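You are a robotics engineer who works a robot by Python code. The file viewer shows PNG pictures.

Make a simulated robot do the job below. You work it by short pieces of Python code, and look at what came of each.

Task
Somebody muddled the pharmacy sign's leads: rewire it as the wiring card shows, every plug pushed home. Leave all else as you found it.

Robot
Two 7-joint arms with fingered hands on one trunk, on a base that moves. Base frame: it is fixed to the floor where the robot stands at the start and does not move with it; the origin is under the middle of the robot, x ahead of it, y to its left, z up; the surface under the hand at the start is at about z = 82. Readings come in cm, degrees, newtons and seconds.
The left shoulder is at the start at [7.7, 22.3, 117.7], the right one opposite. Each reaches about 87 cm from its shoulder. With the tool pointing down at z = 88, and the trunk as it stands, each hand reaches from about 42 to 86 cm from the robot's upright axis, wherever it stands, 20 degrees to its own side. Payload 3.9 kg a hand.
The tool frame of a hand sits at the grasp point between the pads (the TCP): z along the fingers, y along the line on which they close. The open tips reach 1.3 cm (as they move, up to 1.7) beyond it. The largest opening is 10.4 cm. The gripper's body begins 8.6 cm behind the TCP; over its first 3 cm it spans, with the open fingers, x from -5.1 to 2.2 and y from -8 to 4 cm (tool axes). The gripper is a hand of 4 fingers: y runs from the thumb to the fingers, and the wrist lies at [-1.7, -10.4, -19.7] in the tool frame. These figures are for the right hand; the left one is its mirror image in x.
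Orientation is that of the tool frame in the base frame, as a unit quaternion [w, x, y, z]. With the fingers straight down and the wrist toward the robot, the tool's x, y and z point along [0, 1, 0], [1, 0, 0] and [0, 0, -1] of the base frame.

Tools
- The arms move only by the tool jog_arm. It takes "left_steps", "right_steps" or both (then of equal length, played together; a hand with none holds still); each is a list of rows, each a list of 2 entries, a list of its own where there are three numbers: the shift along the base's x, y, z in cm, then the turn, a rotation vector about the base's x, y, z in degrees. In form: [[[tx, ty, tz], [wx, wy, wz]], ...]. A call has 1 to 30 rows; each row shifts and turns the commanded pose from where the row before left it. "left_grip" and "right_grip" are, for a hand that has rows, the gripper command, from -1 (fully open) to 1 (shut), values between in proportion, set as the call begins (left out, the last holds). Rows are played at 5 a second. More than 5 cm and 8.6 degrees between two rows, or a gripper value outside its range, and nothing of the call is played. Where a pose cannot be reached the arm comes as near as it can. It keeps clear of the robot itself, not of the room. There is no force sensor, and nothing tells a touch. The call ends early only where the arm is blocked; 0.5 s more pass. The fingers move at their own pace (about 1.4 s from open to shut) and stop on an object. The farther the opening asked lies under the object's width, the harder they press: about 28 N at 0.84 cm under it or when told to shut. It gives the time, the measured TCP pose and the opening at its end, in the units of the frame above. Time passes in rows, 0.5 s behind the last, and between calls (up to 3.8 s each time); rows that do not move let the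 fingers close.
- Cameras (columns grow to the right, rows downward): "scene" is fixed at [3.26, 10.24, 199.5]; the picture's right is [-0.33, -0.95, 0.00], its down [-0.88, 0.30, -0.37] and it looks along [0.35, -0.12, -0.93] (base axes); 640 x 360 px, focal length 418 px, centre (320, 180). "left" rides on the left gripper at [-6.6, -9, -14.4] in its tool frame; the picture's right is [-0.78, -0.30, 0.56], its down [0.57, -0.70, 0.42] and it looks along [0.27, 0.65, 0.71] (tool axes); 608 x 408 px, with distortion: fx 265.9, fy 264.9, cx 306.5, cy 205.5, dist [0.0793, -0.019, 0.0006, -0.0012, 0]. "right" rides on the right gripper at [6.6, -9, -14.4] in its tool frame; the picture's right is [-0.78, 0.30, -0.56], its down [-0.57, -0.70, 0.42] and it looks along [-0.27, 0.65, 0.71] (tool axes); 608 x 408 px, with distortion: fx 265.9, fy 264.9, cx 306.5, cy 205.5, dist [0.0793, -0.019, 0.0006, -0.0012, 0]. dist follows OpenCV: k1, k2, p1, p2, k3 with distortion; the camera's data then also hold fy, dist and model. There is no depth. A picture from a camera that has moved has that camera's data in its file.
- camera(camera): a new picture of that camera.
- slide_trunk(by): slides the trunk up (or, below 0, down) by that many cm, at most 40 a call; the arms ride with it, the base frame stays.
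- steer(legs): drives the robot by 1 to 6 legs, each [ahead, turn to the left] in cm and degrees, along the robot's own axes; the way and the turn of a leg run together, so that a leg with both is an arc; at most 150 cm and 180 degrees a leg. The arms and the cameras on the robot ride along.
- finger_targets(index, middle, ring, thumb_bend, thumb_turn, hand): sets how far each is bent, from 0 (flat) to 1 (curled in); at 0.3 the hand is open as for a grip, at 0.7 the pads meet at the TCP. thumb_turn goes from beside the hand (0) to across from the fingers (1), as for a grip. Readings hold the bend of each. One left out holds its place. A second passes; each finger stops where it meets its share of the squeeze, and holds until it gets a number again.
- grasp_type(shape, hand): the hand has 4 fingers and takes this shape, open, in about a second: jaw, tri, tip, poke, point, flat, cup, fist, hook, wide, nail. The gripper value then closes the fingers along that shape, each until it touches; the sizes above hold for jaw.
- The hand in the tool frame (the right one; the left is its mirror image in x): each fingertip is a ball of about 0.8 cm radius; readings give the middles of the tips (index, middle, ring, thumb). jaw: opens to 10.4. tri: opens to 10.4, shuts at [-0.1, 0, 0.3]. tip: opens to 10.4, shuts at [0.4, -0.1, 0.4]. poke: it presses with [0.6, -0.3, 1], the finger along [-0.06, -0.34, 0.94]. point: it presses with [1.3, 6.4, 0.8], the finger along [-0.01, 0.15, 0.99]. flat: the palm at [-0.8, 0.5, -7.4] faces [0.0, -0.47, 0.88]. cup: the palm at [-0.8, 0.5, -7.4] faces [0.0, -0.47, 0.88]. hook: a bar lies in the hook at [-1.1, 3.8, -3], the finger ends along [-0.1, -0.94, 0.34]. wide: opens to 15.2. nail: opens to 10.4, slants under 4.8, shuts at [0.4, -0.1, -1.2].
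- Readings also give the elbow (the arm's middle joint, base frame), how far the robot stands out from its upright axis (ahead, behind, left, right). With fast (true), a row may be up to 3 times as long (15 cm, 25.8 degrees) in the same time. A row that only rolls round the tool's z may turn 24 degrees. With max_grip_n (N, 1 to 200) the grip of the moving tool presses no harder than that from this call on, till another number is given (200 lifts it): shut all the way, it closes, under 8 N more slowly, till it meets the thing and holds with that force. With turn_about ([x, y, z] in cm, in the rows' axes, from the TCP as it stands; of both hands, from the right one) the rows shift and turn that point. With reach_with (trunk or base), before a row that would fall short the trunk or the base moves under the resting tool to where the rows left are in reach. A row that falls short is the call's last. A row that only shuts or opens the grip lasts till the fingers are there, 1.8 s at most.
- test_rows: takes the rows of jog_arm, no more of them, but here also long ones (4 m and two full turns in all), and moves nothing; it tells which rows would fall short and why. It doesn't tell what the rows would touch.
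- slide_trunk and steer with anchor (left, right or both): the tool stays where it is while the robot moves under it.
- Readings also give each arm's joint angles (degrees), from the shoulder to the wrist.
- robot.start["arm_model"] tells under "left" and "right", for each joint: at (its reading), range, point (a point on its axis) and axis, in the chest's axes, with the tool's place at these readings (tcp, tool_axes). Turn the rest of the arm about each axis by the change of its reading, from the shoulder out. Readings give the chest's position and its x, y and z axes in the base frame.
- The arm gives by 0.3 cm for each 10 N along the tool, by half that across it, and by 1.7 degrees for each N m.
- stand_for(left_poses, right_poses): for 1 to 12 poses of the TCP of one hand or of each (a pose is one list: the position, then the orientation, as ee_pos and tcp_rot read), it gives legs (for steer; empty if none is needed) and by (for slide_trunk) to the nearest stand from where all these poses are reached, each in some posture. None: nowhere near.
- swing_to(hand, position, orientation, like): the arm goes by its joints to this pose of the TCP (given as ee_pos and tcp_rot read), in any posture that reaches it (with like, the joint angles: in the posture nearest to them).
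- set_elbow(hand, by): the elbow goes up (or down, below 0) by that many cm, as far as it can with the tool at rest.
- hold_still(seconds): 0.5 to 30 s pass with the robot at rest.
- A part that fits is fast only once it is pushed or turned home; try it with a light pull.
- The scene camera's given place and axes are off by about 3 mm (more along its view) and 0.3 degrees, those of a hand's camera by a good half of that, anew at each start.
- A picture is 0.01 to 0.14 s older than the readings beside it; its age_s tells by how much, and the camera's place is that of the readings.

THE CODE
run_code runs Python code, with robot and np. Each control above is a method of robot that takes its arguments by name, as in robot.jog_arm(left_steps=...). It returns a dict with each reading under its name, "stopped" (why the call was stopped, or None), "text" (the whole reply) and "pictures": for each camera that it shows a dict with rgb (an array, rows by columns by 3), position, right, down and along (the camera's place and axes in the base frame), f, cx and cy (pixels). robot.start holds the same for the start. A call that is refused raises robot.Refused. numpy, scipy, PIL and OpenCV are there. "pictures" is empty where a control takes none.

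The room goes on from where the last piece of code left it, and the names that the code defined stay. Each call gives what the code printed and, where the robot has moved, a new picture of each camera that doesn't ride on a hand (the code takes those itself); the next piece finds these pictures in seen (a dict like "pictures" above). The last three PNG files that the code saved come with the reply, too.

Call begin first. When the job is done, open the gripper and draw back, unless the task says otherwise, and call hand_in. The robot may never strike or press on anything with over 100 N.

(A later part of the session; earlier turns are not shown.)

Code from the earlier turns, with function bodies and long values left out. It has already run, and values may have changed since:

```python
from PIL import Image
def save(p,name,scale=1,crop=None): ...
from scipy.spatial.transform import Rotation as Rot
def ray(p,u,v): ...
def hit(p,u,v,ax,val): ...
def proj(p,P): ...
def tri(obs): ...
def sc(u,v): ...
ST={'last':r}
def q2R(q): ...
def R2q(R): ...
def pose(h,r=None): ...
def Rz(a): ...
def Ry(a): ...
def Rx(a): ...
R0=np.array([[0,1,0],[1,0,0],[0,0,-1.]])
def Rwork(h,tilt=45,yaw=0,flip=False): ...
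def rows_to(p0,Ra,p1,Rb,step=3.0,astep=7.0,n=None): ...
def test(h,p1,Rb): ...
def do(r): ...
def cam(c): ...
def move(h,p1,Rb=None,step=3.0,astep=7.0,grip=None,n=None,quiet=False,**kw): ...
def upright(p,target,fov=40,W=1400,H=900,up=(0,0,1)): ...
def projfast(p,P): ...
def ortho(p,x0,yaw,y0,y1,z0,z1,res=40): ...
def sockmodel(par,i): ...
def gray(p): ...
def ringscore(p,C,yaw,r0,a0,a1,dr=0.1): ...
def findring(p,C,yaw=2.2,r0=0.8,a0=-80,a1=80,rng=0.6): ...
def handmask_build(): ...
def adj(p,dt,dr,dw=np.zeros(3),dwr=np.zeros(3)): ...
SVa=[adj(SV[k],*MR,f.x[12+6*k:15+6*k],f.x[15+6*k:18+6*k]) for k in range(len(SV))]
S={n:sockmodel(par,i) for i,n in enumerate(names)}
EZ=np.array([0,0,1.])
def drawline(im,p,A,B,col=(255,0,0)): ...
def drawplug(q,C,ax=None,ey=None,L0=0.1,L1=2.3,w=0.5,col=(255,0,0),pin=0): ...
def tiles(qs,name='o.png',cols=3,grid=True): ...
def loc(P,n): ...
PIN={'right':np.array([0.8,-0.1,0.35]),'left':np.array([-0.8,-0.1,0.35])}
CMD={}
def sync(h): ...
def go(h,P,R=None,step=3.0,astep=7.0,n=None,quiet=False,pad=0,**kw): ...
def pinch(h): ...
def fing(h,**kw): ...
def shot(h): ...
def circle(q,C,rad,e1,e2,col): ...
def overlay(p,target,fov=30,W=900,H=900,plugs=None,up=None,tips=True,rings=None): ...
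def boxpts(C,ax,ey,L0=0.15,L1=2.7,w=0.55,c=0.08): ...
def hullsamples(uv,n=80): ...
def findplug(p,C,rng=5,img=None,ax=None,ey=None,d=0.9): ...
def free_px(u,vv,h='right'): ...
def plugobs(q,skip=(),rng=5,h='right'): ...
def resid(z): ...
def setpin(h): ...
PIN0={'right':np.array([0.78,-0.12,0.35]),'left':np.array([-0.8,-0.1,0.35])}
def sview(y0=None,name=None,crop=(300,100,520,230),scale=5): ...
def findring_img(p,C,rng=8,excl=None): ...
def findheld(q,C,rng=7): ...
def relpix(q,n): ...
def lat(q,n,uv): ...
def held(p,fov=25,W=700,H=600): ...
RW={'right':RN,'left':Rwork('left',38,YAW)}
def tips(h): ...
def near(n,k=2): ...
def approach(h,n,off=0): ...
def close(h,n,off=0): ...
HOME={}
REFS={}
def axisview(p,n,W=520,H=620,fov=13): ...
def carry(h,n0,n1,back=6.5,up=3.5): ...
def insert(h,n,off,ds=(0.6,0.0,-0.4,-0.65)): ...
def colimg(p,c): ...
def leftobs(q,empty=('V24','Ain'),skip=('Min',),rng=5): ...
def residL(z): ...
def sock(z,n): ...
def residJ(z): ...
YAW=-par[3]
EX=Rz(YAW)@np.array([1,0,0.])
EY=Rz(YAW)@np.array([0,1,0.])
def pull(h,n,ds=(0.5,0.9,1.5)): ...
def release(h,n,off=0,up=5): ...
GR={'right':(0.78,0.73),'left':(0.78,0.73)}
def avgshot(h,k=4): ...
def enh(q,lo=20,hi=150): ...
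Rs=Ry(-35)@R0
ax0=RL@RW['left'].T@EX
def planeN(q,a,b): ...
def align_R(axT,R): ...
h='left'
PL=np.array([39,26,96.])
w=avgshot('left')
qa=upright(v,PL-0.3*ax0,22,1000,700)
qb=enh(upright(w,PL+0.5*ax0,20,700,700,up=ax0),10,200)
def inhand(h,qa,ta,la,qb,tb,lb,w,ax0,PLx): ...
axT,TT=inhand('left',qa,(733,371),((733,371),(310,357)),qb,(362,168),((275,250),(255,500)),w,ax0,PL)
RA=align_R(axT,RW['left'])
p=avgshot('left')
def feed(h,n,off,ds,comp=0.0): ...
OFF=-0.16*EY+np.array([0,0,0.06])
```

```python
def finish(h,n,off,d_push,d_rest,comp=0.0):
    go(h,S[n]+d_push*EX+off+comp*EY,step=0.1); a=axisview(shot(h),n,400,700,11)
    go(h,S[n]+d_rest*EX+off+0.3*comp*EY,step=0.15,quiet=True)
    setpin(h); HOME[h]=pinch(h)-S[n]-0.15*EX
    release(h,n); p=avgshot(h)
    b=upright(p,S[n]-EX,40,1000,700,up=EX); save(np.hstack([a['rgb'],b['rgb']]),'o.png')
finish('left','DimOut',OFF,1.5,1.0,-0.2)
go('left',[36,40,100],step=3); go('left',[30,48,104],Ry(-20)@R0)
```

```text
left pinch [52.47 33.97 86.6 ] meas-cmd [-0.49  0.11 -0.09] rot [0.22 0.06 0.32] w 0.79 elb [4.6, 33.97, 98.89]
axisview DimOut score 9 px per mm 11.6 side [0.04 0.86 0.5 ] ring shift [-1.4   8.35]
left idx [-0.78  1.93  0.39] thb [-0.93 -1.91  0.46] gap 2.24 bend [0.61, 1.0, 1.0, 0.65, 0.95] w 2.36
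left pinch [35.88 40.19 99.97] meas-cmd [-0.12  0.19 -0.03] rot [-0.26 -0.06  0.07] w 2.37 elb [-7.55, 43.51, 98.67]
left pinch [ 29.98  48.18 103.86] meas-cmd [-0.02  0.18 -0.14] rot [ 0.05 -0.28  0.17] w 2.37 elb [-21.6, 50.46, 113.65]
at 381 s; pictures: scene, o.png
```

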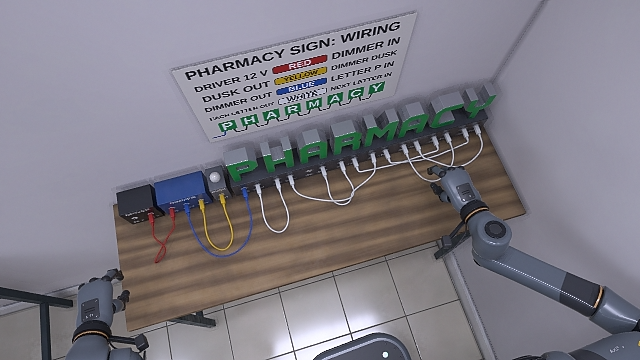

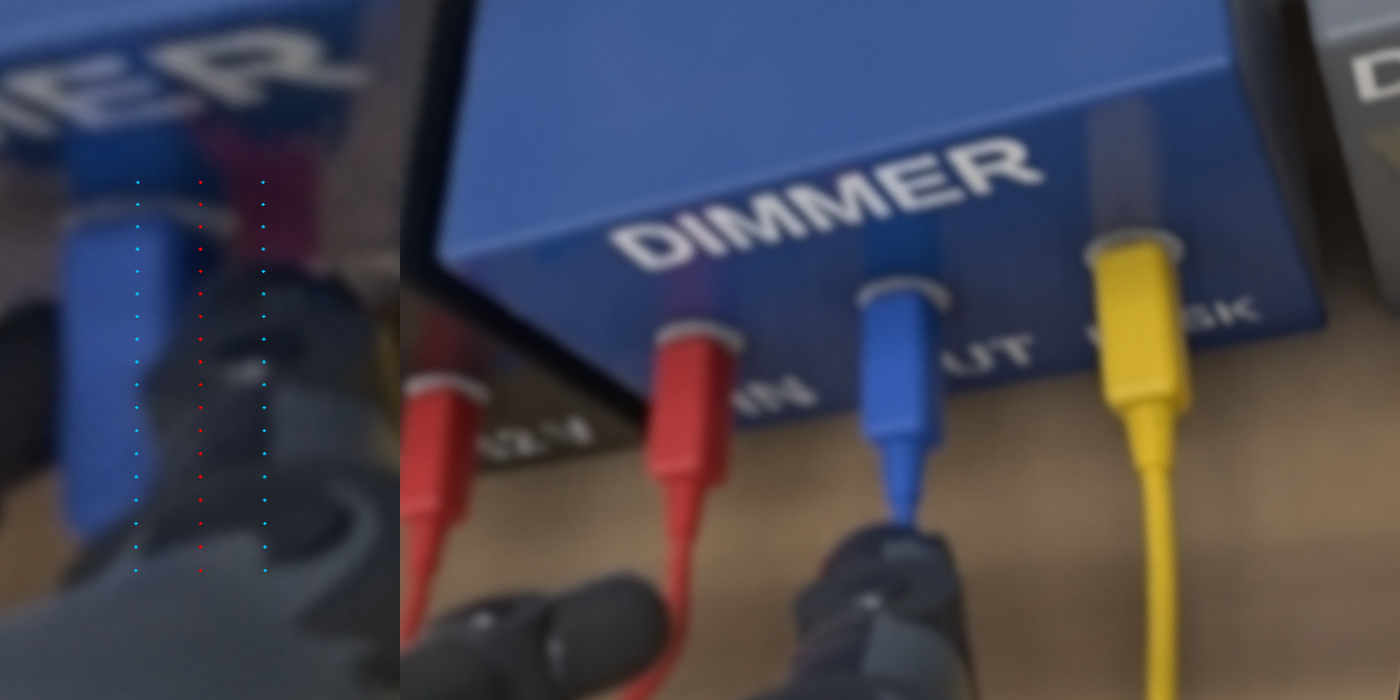

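```python
RW['right']=Rwork('right',40,YAW)
go('right',[36,-20,98],RW['right'])
GR['right']=(0.79,0.74)
approach('right','Rin',0.15*EX)
```

```text
right pinch [ 35.75 -20.05  98.11] meas-cmd [-0.25 -0.05  0.11] rot [-0.16  0.13 -0.37] w 2.21 elb [-0.66, -26.68, 92.49]
right pinch [ 42.1  -11.47  92.54] meas-cmd [-0.09 -0.05 -0.08] rot [-0.2   0.13 -0.26] w 2.21 elb [2.89, -20.57, 94.21]
right idx [0.76 1.81 0.39] thb [ 0.83 -1.9   0.33] gap 2.11 bend [0.63, 1.0, 1.0, 0.63, 0.96] w 2.21
right pinch [ 47.83 -11.88  89.61] meas-cmd [-0.   -0.18 -0.01] rot [-0.09  0.12 -0.22] w 2.21 elb [5.39, -19.59, 96.57]
right pinch [ 47.79 -11.95  86.59] meas-cmd [-0.04 -0.24 -0.03] rot [-0.13  0.13 -0.11] w 2.21 elb [5.02, -19.68, 95.74]
(array([0.76, 1.81, 0.39]), array([ 0.83, -1.9 ,  0.33])) [37.8, 2.5, -35.2, 66.6, -27.9, -95.9, 143.7]
at 389 s; pictures: scene, o.png
```

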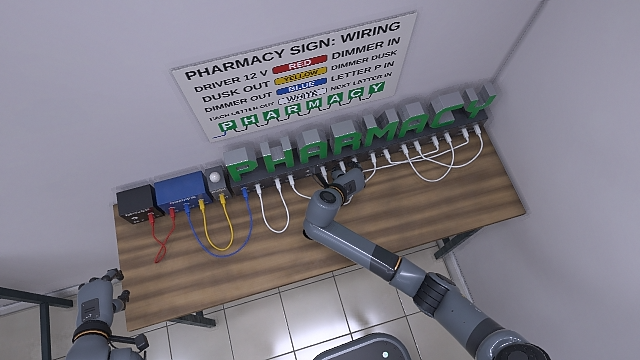

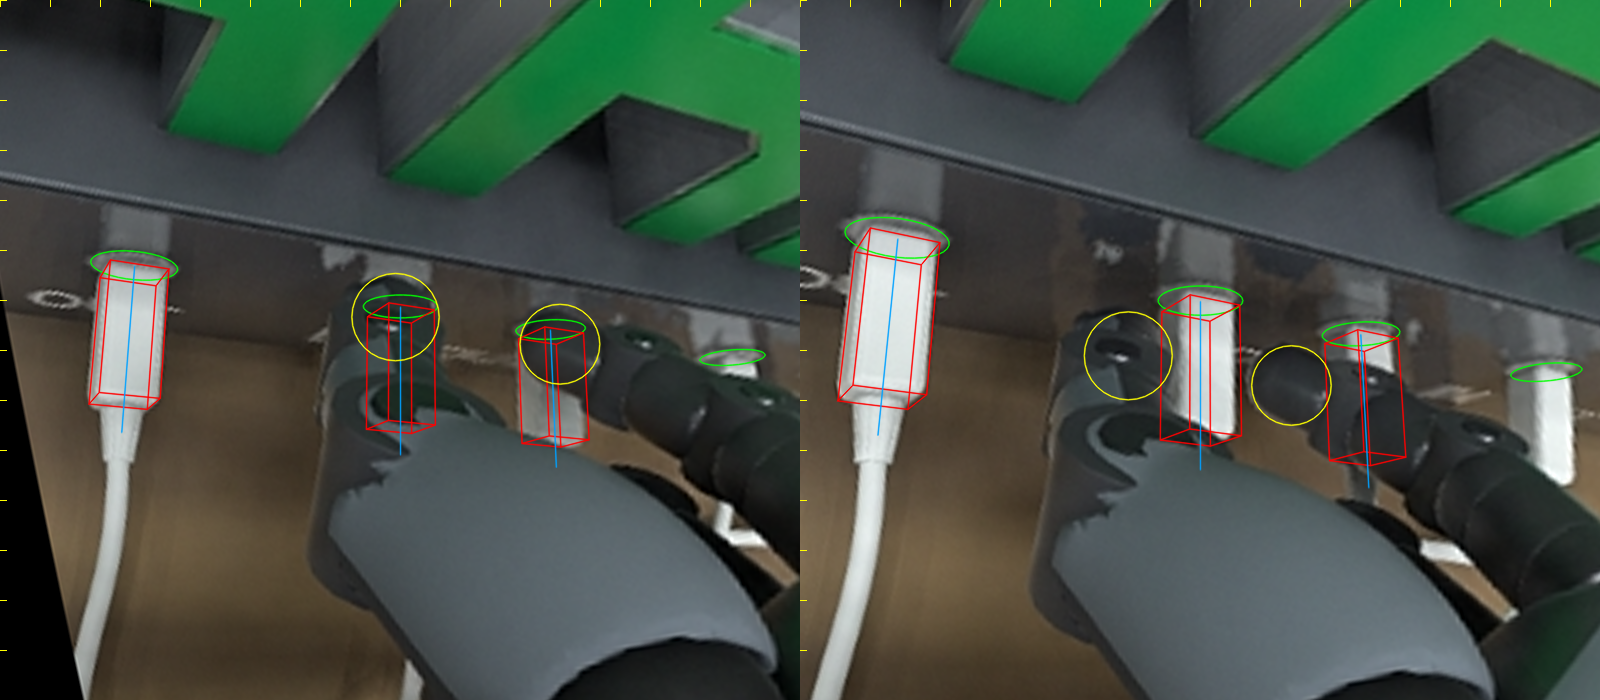

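```python
p0,Ra=CMD['right']; CMD['right']=(p0+np.array([-0.07,-0.16,0]),Rot.from_rotvec([-0.12,0.1,-0.2],degrees=True).as_matrix()@Ra)
h='right'; n='Rin'; off=0.2*EX
go(h,S[n]-1.5*EX+off,RW[h])
p=close(h,n,off); Q=[held(p,20,400,500)]+pull(h,n); tiles(Q,cols=4)
save(axisview(REFS[h],n),'o1.png')
```

```text
right pinch [ 47.77 -11.72  86.57] meas-cmd [-0.11 -0.01 -0.05] rot [-0.13  0.13 -0.11] w 2.29 elb [5.07, -19.28, 96.05]
right idx [0.74 1.34 0.44] thb [ 0.82 -1.33  0.35] gap 1.07 bend [0.66, 1.0, 1.0, 0.66, 0.96] w 1.08
right idx [0.78 1.15 0.45] thb [ 0.71 -1.09  0.39] gap 0.64 bend [0.67, 1.0, 1.0, 0.7, 0.97] w 0.8
right pinch [ 47.81 -11.69  86.74] meas-cmd [-0.07  0.02  0.12] rot [ 0.48 -0.04 -0.13] w 0.8 elb [4.89, -19.33, 96.21]
home -1.2818164228311113 -2.585859182960238e-15 -0.07612067735735195 (array([0.78, 1.15, 0.45]), array([ 0.71, -1.09,  0.39]))
right pinch [ 47.71 -11.75  86.58] meas-cmd [ 0.31 -0.07  0.03] rot [ 0.44 -0.04 -0.03] w 0.84 elb [4.61, -19.53, 95.77]
0.5 (array([0.78, 1.15, 0.45]), array([ 0.76, -1.08,  0.44]))
right pinch [ 46.9  -11.54  86.57] meas-cmd [-0.1   0.13  0.02] rot [ 0.48 -0.04 -0.13] w 0.8 elb [4.41, -19.79, 95.53]
0.9 (array([0.78, 1.15, 0.45]), array([ 0.76, -1.08,  0.44]))
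right pinch [ 46.34 -11.64  86.66] meas-cmd [-0.06  0.    0.11] rot [ 0.48 -0.04 -0.13] w 0.59 elb [4.28, -19.66, 95.06]
1.5 (array([0.82, 1.18, 0.31]), array([ 0.68, -1.02,  0.39]))
slip?
axisview Rin score 94 px per mm 11.8 side [ 0.04  0.86 -0.52] ring shift [1.05 0.75]
at 396 s; pictures: scene, o.png, o1.png
```

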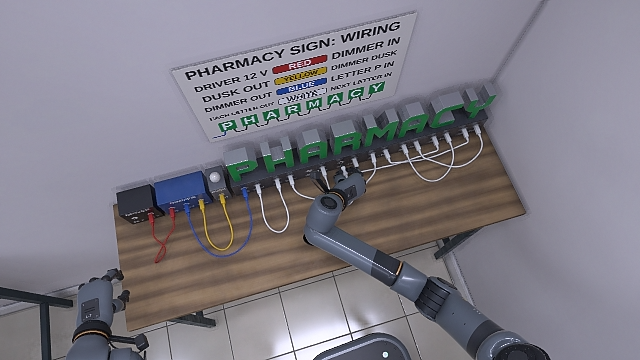

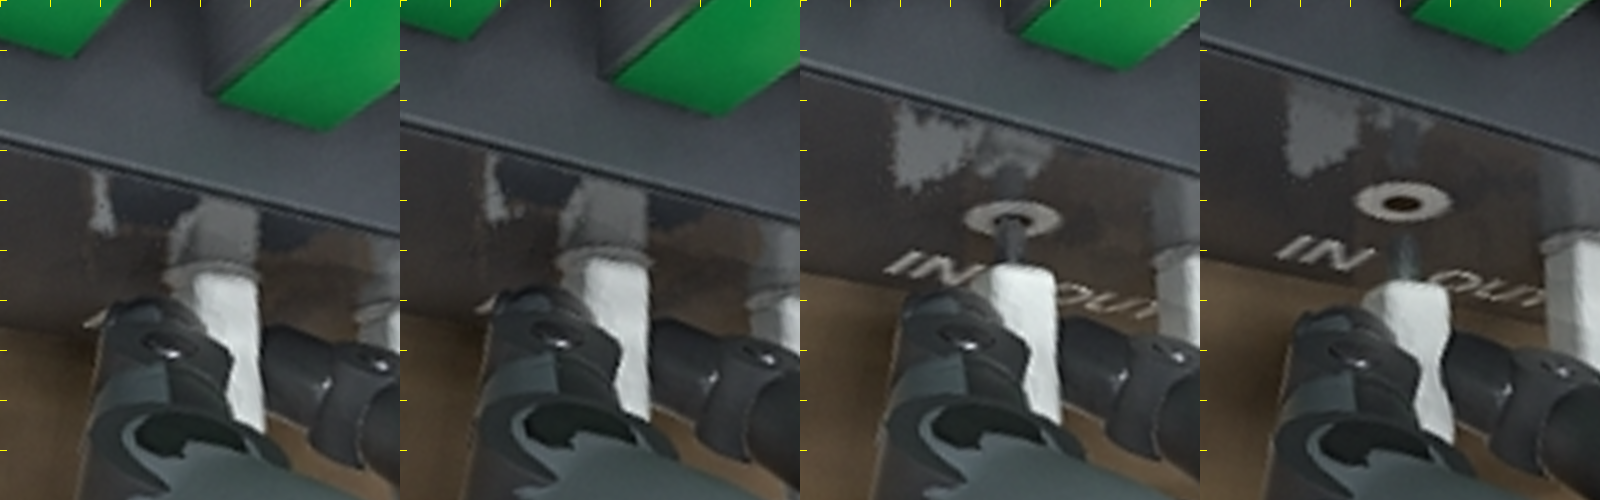

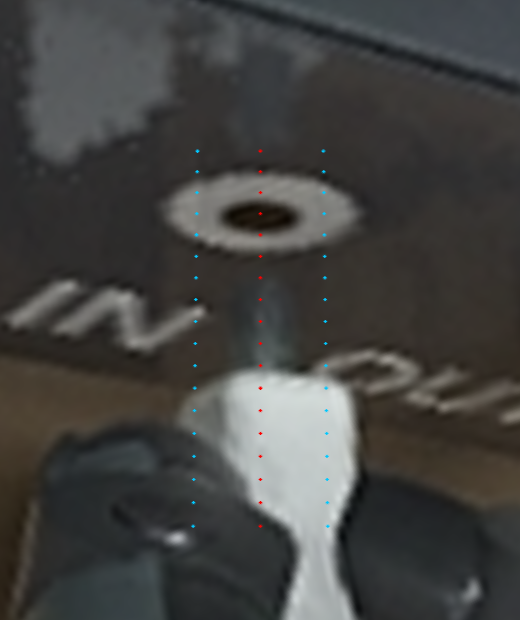

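```python
Q=[]
for k in range(3):
    r=do(robot.hold_still(seconds=0.5)); print(r['right_width'],tips(h),r['right_bend'])
    Q.append(held(avgshot(h,2),16,520,700))
tiles(Q)
```

```text
0.59 (array([0.82, 1.18, 0.31]), array([ 0.68, -1.02,  0.39])) [0.68, 1.0, 1.0, 0.7, 0.98]
0.59 (array([0.82, 1.18, 0.31]), array([ 0.68, -1.02,  0.39])) [0.68, 1.0, 1.0, 0.7, 0.98]
0.59 (array([0.82, 1.18, 0.31]), array([ 0.68, -1.02,  0.39])) [0.68, 1.0, 1.0, 0.7, 0.98]
at 398 s; pictures: scene, o.png
```

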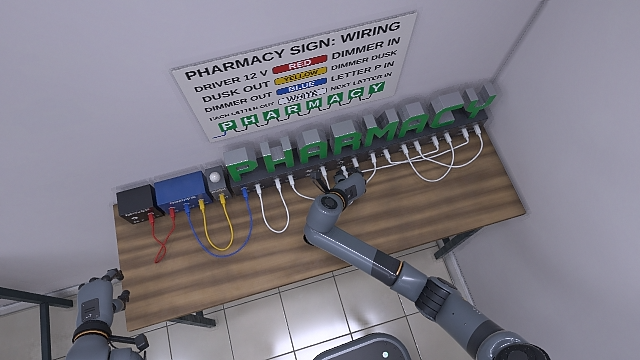

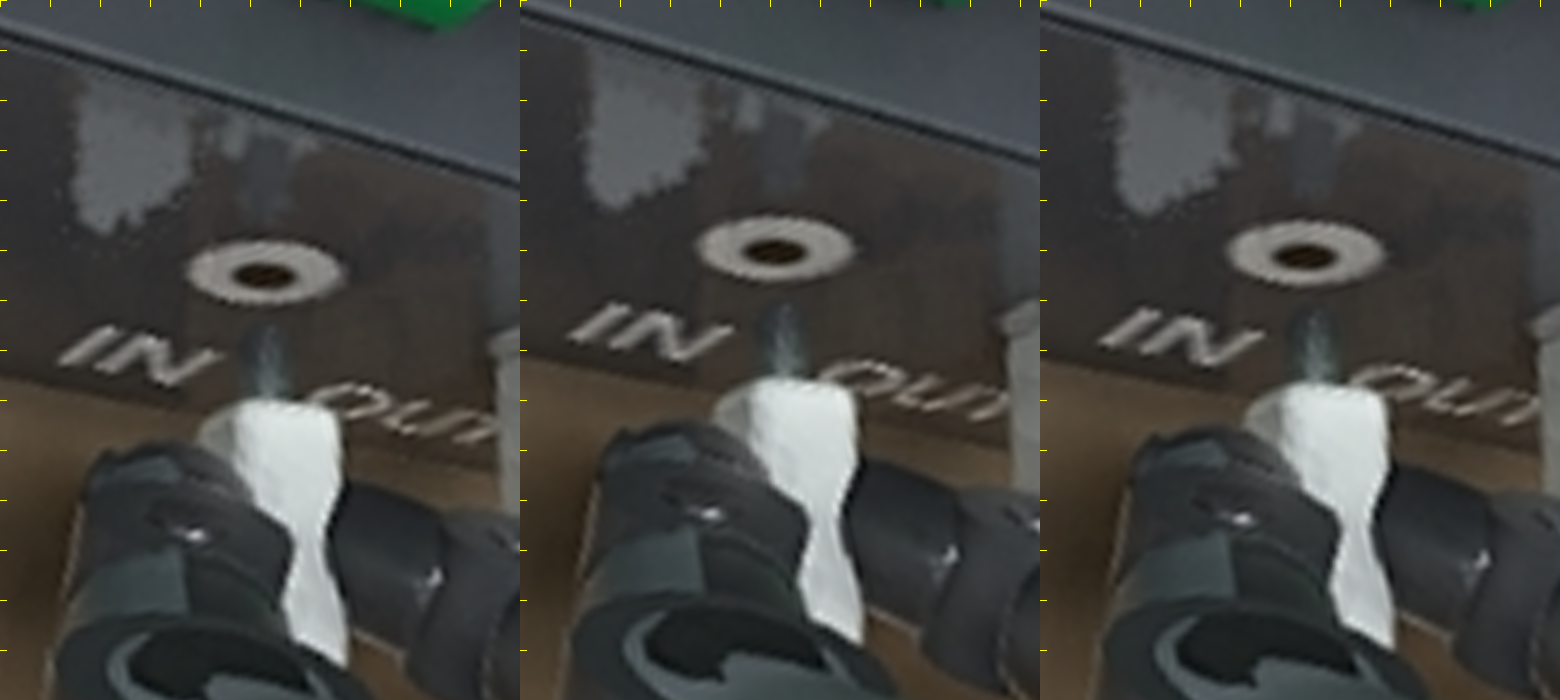

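```python
RR=Rz(70)@RW['right']; axR=RR@RW['right'].T@EX
def present(PLr):
    go('right',PLr,RR,step=2,quiet=True); print(tips('right'),ST['last']['right_width'])
    go('left',[32,max(PLr[1]+30,15),98],Rs,quiet=True)
    go('left',PLr+[-5,16,-3],Rz(-16)@Rs,step=2.5)
    v=avgshot('left'); w=avgshot('right',2)
    qa=upright(v,PLr-0.3*axR,22,1000,700); qb=upright(w,PLr+0.5*axR,20,700,700,up=axR)
    save(np.hstack([qa['rgb'],qb['rgb']]),'o.png'); return qa,qb,w
go(h,S[n]+HOME[h]-6*EX+[0,0,4],step=1.5)
PLr=np.array([39,-7,96.]); qa,qb,w=present(PLr)
```

```text
right pinch [ 41.85 -11.39  90.69] meas-cmd [-0.06  0.02  0.14] rot [ 0.44 -0.14 -0.03] w 0.62 elb [2.31, -20.87, 93.64]
(array([0.82, 1.18, 0.31]), array([ 0.61, -0.86,  0.29])) 0.62
left pinch [33.97  9.12 92.84] meas-cmd [-0.03  0.12 -0.16] rot [ 0.11 -0.1  -0.07] w 2.37 elb [-9.15, 40.21, 95.62]
at 406 s; pictures: scene, o.png
```

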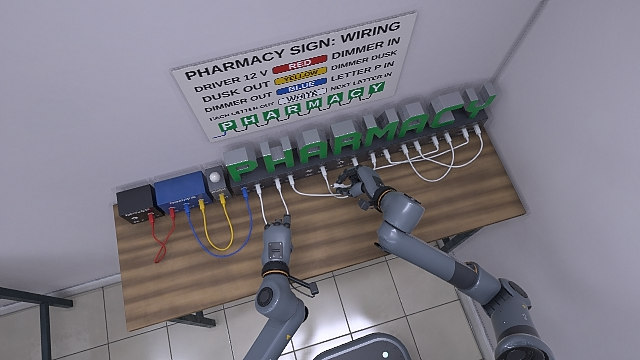

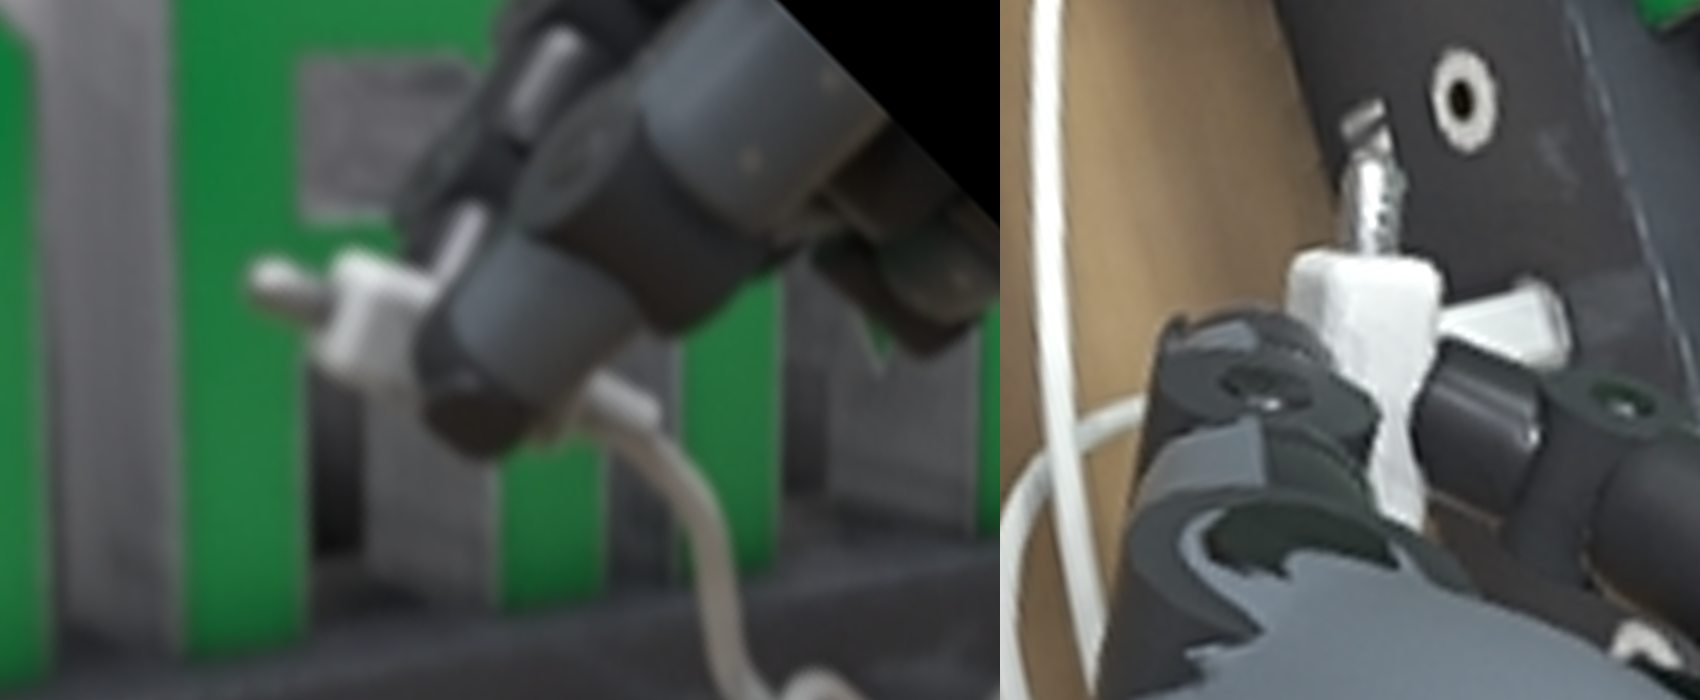

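```python
axT,TT=inhand('right',qa,(272,277),((272,277),(650,418)),qb,(375,172),((440,280),(425,530)),w,axR,PLr)
own0=shot('right')
RA=align_R(axT,RW['right']); print(Rot.from_matrix(RA@RW['right'].T).as_rotvec(degrees=True))
RB=Rot.from_rotvec(-7*EY,degrees=True).as_matrix()@RA; print('plug axis with RB',RB@axT,'tool z',RB[:,2])
go('left',[32,34,99],Rs)
print(test('right',S['Ain']+0.8*EX-RB@TT,RB)['text'])
```

```text
tip [39.61 -5.05 96.81] [0.04, 0.04] rel pinch 2.0345533462792633 0.1986100158396644 0.8115662805331851
yaw 9.396189477845688 pitch 21.990098937250945
pinch to tip along 2.1200729426998524 across [ 0.13  0.04 -0.17]
[ 1.1  21.99 -9.7 ]
plug axis with RB [ 0.99 -0.05  0.12] tool z [ 0.41 -0.1  -0.91]
left pinch [31.75 34.17 98.92] meas-cmd [-0.25  0.17 -0.08] rot [ 0.02 -0.25 -0.08] w 2.37 elb [-20.67, 48.17, 104.67]
every row is in reach
right fingertips at the last pose, as now bent (base frame): [[48.0, -2.9, 86.6], [44.3, -0.1, 91.2], [42.4, 0.5, 90.9], [48.3, -0.7, 86.5]]
at 409 s; pictures: scene
```

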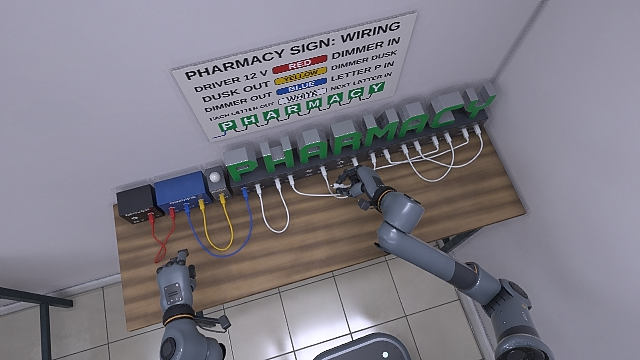

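```python
CAMT={'right':np.array([6.6,-9,-14.4]),'left':np.array([-6.6,-9,-14.4])}
def camclear(R,d=0.8):
    c=R@(CAMT['right']-TT)+d*EX; return np.array([c@EX,c@EY,c[2]+86.62])
def Rmix(pitch,yaw,roll=0):
    return Rot.from_rotvec(-pitch*EY,degrees=True).as_matrix()@Rz(yaw)@Rot.from_rotvec(roll*EX,degrees=True).as_matrix()@RA
for a in [(0,0,0),(7,0,0),(10,4,0),(0,0,20),(5,3,20),(12,5,0)]: print(a,camclear(Rmix(*a)),camclear(Rmix(*a),-0.2))
print('letters',loc(tri([(SVa[7],*proj(SVa[7],[50.39,2.15,101.49])[0]),(SVa[9],*proj(SVa[9],[50.39,2.15,101.49])[0])])[0],'Hout'))
PIN['right']=TT.copy()
RB=Rmix(12,5)
go('right',S['Ain']-5*EX+[0,-1,4],RB,step=2)
go('right',S['Ain']-2.5*EX+[0,0,0.3],RB,step=1)
p=avgshot('right',2); print(tips('right'),ST['last']['right_width'],ST['last']['right_joint angles'])
def fixedcrop(p,c=(268,243),hw=40,s=8): 
    return dict(rgb=np.array(Image.fromarray(p['rgb']).crop((c[0]-hw,c[1]-hw,c[0]+hw,c[1]+hw)).resize((2*hw*s,2*hw*s),Image.BICUBIC)))
tiles([fixedcrop(x,hw=33) for x in (REFS['right'],own0,p)]); save(p,'r.png',2)
```

```text
(0, 0, 0) [  1.2    9.36 102.42] [  0.2    9.36 102.42]
(7, 0, 0) [ -0.73   9.36 102.35] [ -1.73   9.36 102.35]
(10, 4, 0) [ -2.19   9.36 102.13] [ -3.19   9.36 102.13]
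(0, 0, 20) [  1.2    3.39 104.66] [  0.2    3.39 104.66]
(5, 3, 20) [ -0.55   3.41 104.62] [ -1.55   3.41 104.62]
(12, 5, 0) [ -2.89   9.36 101.98] [ -3.89   9.36 101.98]
letters [ 0.52 -1.63 14.87]
right pinch [44.63 -2.8  90.83] meas-cmd [-0.04 -0.06  0.2 ] rot [ 0.01 -0.23  0.14] w 0.62 elb [6.9, -13.23, 99.18]
right pinch [47.21 -1.8  86.87] meas-cmd [ 0.04  0.07 -0.06] rot [-0.02 -0.23  0.25] w 0.62 elb [8.37, -12.79, 101.83]
(array([0.82, 1.18, 0.31]), array([ 0.57, -1.05,  0.27])) 0.62 [54.2, -6.9, -45.8, 49.3, -7.9, -107.9, 153.2]
at 413 s; pictures: scene, o.png, r.png
```

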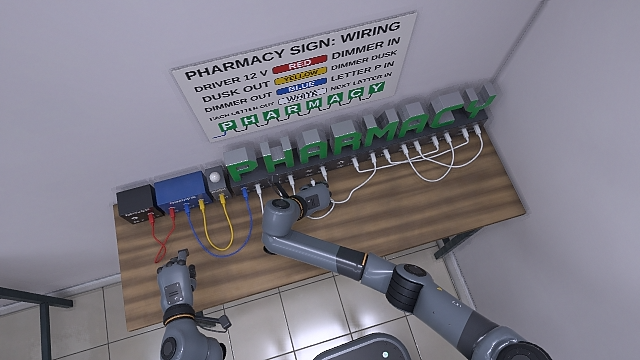

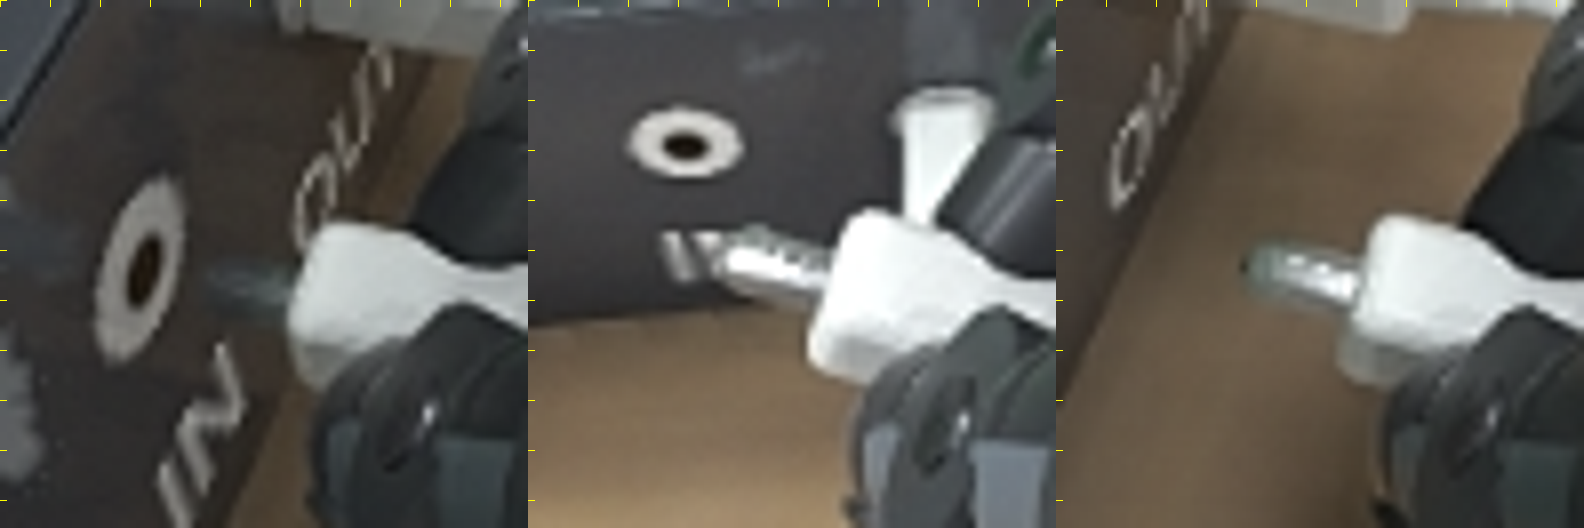

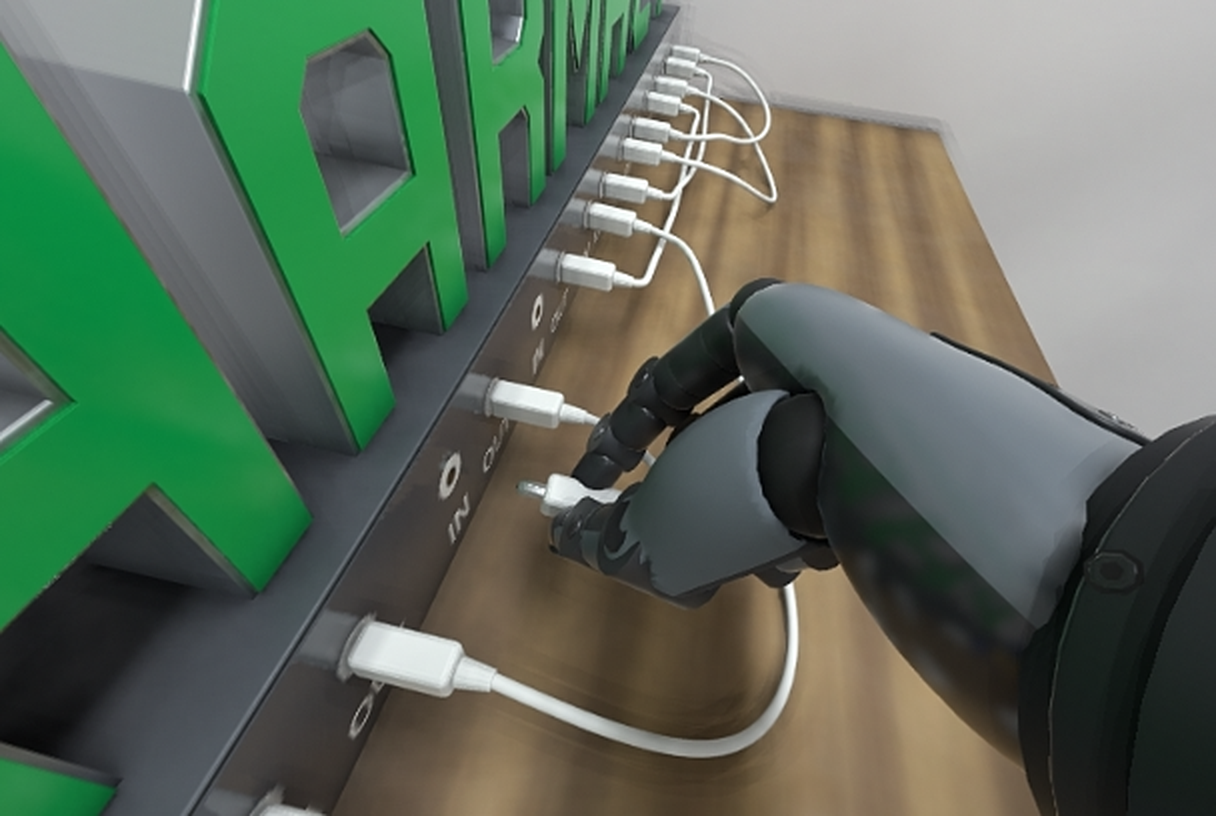

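```python
CAX={'right':np.array([[-0.78,0.30,-0.56],[-0.57,-0.70,0.42],[-0.27,0.65,0.71]]),'left':np.array([[-0.78,-0.30,0.56],[0.57,-0.70,0.42],[0.27,0.65,0.71]])}
HS=np.array([[0.8,0,0.3,2.2],[0,3.5,-2.5,2],[-3,3,-3.5,2],[0,-3.5,-3,2],[-1.3,1,-8,4.5],[-1.3,-4,-12,4.5],[-1.7,-10.4,-19.7,7],[6.6,-9,-14.4,3]])
def spheres(h,t,R):
    P=HS[:,:3]*([1,1,1] if h=='right' else [-1,1,1]); return t+P@R.T,HS[:,3]
def roomclear(P,rad):
    d=(P-S['Ain'])@EX; z=P[:,2]
    dz=lambda dx,top: np.where((dx<0)&(z>top),np.hypot(dx,z-top),np.maximum(-dx,z-top))
    return np.minimum.reduce([dz(d+15,87.3),dz(d,101.6),7-d,z-82])-rad
tR,RRr=CMD['right']; PR,rr_=spheres('right',tR+2.5*EX,RRr)
tgt=S['Ain']-0.4*EX; rng=np.random.default_rng(0); best=[]
Rn=Rz(-40)@Rs
for it in range(60000):
    D=rng.uniform(26,42); az=np.radians(rng.uniform(52,68)); el=np.radians(rng.uniform(8,24))
    c=tgt+D*(np.cos(el)*(-np.cos(az)*EX+np.sin(az)*EY)+np.sin(el)*EZ)
    rv=rng.normal(size=3)*22; R=Rot.from_rotvec(rv,degrees=True).as_matrix()@Rn
    q=CAX['left']@(R.T@(tgt-c))
    if q[2]<5: continue
    u,vv=306.5+280*q[0]/q[2],205.5+280*q[1]/q[2]
    if not(380<u<580 and 25<vv<380): continue
    t=c-R@CAMT['left']; P,rad=spheres('left',t,R)
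    cl=roomclear(P,rad).min(); cr=(np.linalg.norm(P[:,None]-PR[None],axis=2)-rad[:,None]-rr_[None]).min()
    if cl<2.5 or cr<4: continue
    best.append((D+0.4*np.degrees(el)+0.08*np.linalg.norm(rv),D,np.degrees(az),np.degrees(el),t,R,cl,cr,u,vv,rv))
best.sort(key=lambda x:x[0])
for b in best[:6]:
    print(np.array(b[1:4]),b[4],np.array(b[6:10]),b[10],test('left',b[4],b[5])['text'].split('\n')[0])
```

```text
[37.3  52.15 10.27] [44.82 20.6  93.67] [  3.08   4.49 480.06 204.8 ] [-10.34 -20.24  -6.67] every row is in reach
[37.89 56.73  8.46] [46.24 22.28 95.73] [  2.68   4.84 499.53 163.9 ] [  1.6  -35.61 -10.73] every row is in reach
[38.23 55.66  9.3 ] [45.8  22.33 95.3 ] [  3.15   4.88 490.86 167.21] [  0.92 -31.68 -10.02] every row is in reach
[38.44 55.59  9.95] [46.24 23.6  95.54] [  2.75   6.39 520.04 163.71] [ -2.58 -29.32  -5.46] every row is in reach
[37.76 53.54 10.1 ] [45.41 23.45 97.92] [  3.46   5.11 563.29 156.67] [  0.11 -37.92  -1.85] every row is in reach
[38.1  52.63 11.33] [44.62 21.14 94.69] [  2.52   5.39 498.63 252.59] [-22.47 -16.06  -5.04] every row is in reach
at 414 s; pictures: scene
```

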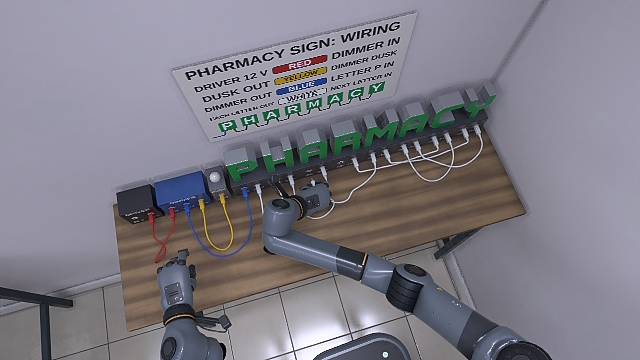

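```python
b=best[0]; tL=b[4]+np.array([-1,2.5,0]); RLo=b[5]; PIN['left']=PIN0['left'].copy()
PLo=tL+RLo@PIN['left']
go('left',PLo+[-6,10,3],RLo,step=2.5); go('left',PLo,RLo,step=1.5)
go('right',S['Ain']-1.1*EX,RB,step=0.4)
def both(n,k=6):
    v=avgshot('left',k); w=avgshot('right',2)
    qa=enh(upright(v,S[n]-1.5*EX,12,900,620),20,220); qb=axisview(w,n,520,620,13)
    return v,w,qa,qb
v,w,qa,qb=both('Ain'); save(np.hstack([qa['rgb'],qb['rgb']]),'o.png'); save(v,'l.png',2)
```

```text
left pinch [37.35 32.46 96.28] meas-cmd [-0.09  0.07 -0.02] rot [-0.27  0.11 -0.14] w 2.37 elb [-10.44, 48.99, 107.1]
left pinch [43.46 22.49 93.21] meas-cmd [ 0.02  0.1  -0.09] rot [-0.19  0.15  0.12] w 2.37 elb [-4.37, 44.72, 102.25]
right pinch [48.54 -1.93 86.83] meas-cmd [-0.03  0.01  0.2 ] rot [-0.02 -0.23  0.25] w 0.65 elb [9.8, -13.02, 103.55]
axisview Ain score 102 px per mm 12.1 side [ 0.04  0.85 -0.52] ring shift [-1.2  0.2]
at 421 s; pictures: scene, o.png, l.png
```

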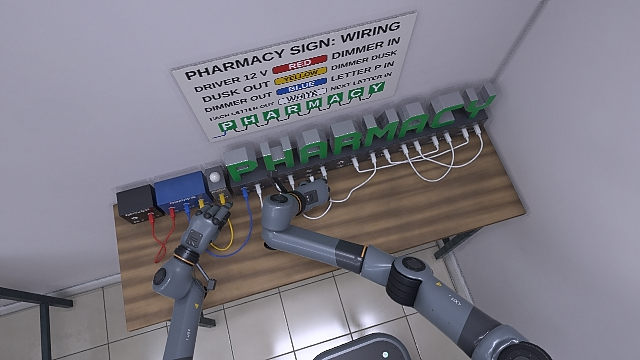

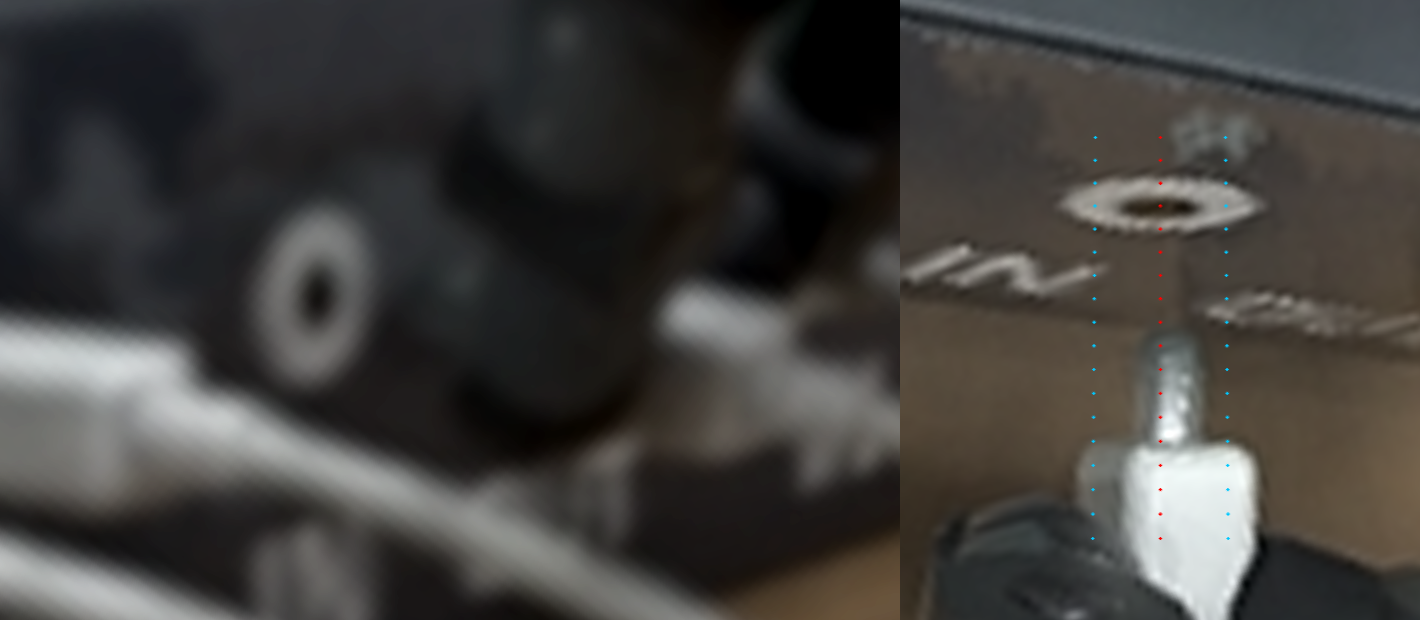

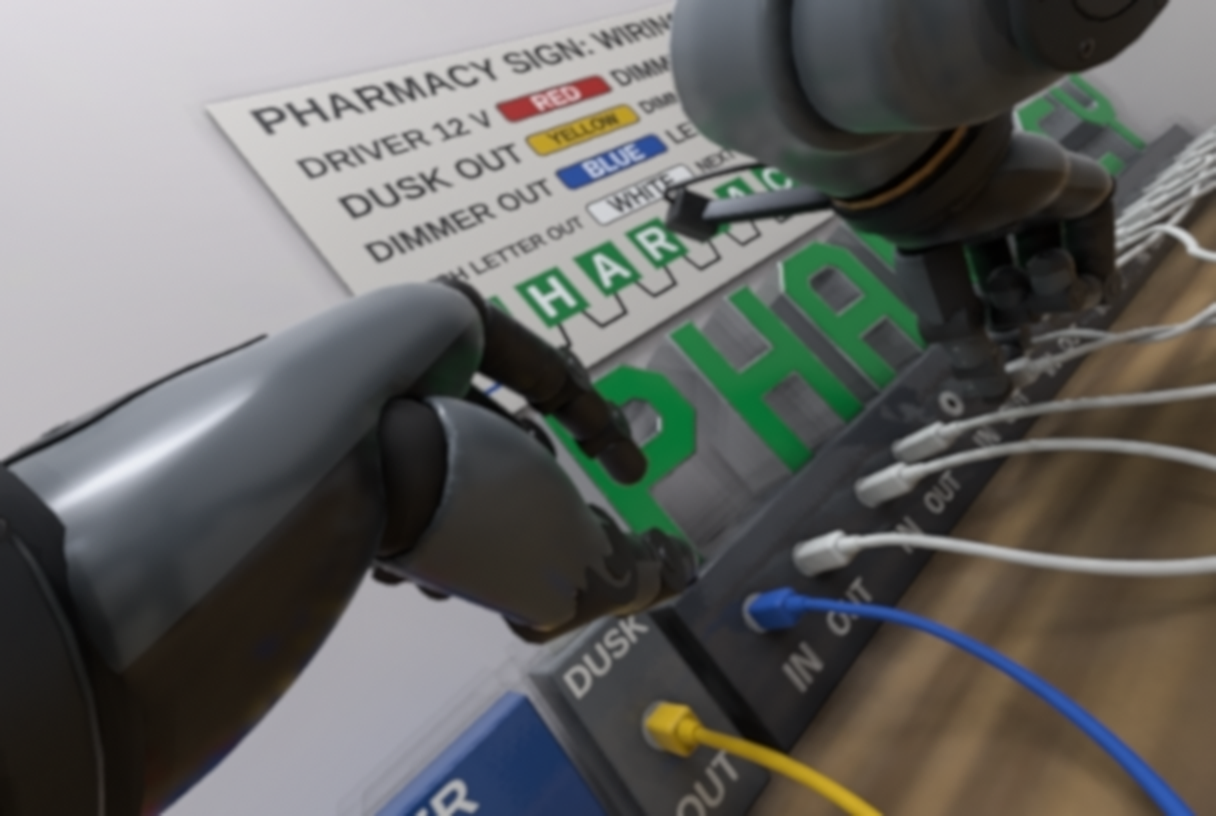

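```python
v=avgshot('left',12)
def sideview(v,n,lo=25,hi=120,model=True,W=900,H=520):
    uv,sco,c=findring_img(v,S[n],4); o,d=ray(v,*uv); C=o+d*np.linalg.norm(S[n]-o)
    q=enh(upright(v,C-1.8*EX,10,W,H),lo,hi); sh=C-S[n]
    if model:
        t,R=CMD['right']; T=t+R@TT+sh; a=R@axT; ey=np.cross(EZ,a); ey/=np.linalg.norm(ey)
        drawplug(q,T-0.55*a,a,ey,0.15,2.7,0.55,pin=0.8); circle(q,T,0.25,q['right'],q['down'],(0,255,0))
    return q
tiles([sideview(v,'Ain',model=False),sideview(v,'Ain',25,200)],cols=1)
```

```text
at 421 s; pictures: o.png
```

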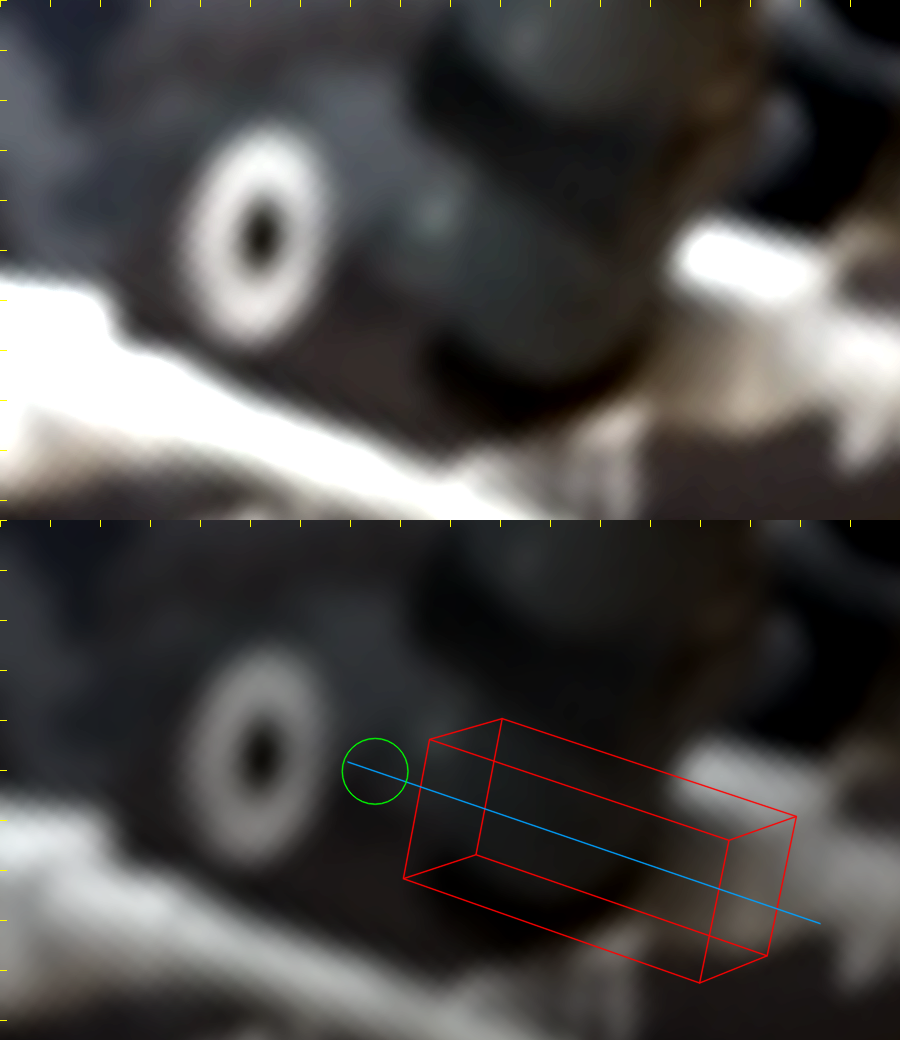

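```python
v0=v
OFF=0.09*EY
go('right',S['Ain']-0.45*EX+OFF,RB,step=0.2)
v1_=avgshot('left',12); w=avgshot('right',2)
d=dict(v0); d['rgb']=np.clip(128+4*(v1_['rgb'].astype(float)-v0['rgb']),0,255).astype(np.uint8)
uv,sco,c=findring_img(v0,S['Ain'],4); o,dd=ray(v0,*uv); C=o+dd*np.linalg.norm(S['Ain']-o)
qd=upright(d,C-1.8*EX,10,900,520); vv_=dict(v0); vv_['rgb']=v1_['rgb']; q1=enh(upright(vv_,C-1.8*EX,10,900,520),25,150)
for q in (qd,q1): drawline(q['rgb'],q,C,C-2*EX,(255,0,0))
qb=axisview(w,'Ain',520,1040,11)
save(np.hstack([np.vstack([qd['rgb'],q1['rgb']]),qb['rgb']]),'o.png')
```

```text
right pinch [49.15 -1.93 86.74] meas-cmd [-0.07 -0.05  0.11] rot [-0.02 -0.23  0.25] w 0.65 elb [10.49, -13.17, 104.61]
axisview Ain score 90 px per mm 14.4 side [ 0.04  0.85 -0.53] ring shift [-0.2 -2.6]
at 422 s; pictures: scene, o.png
```

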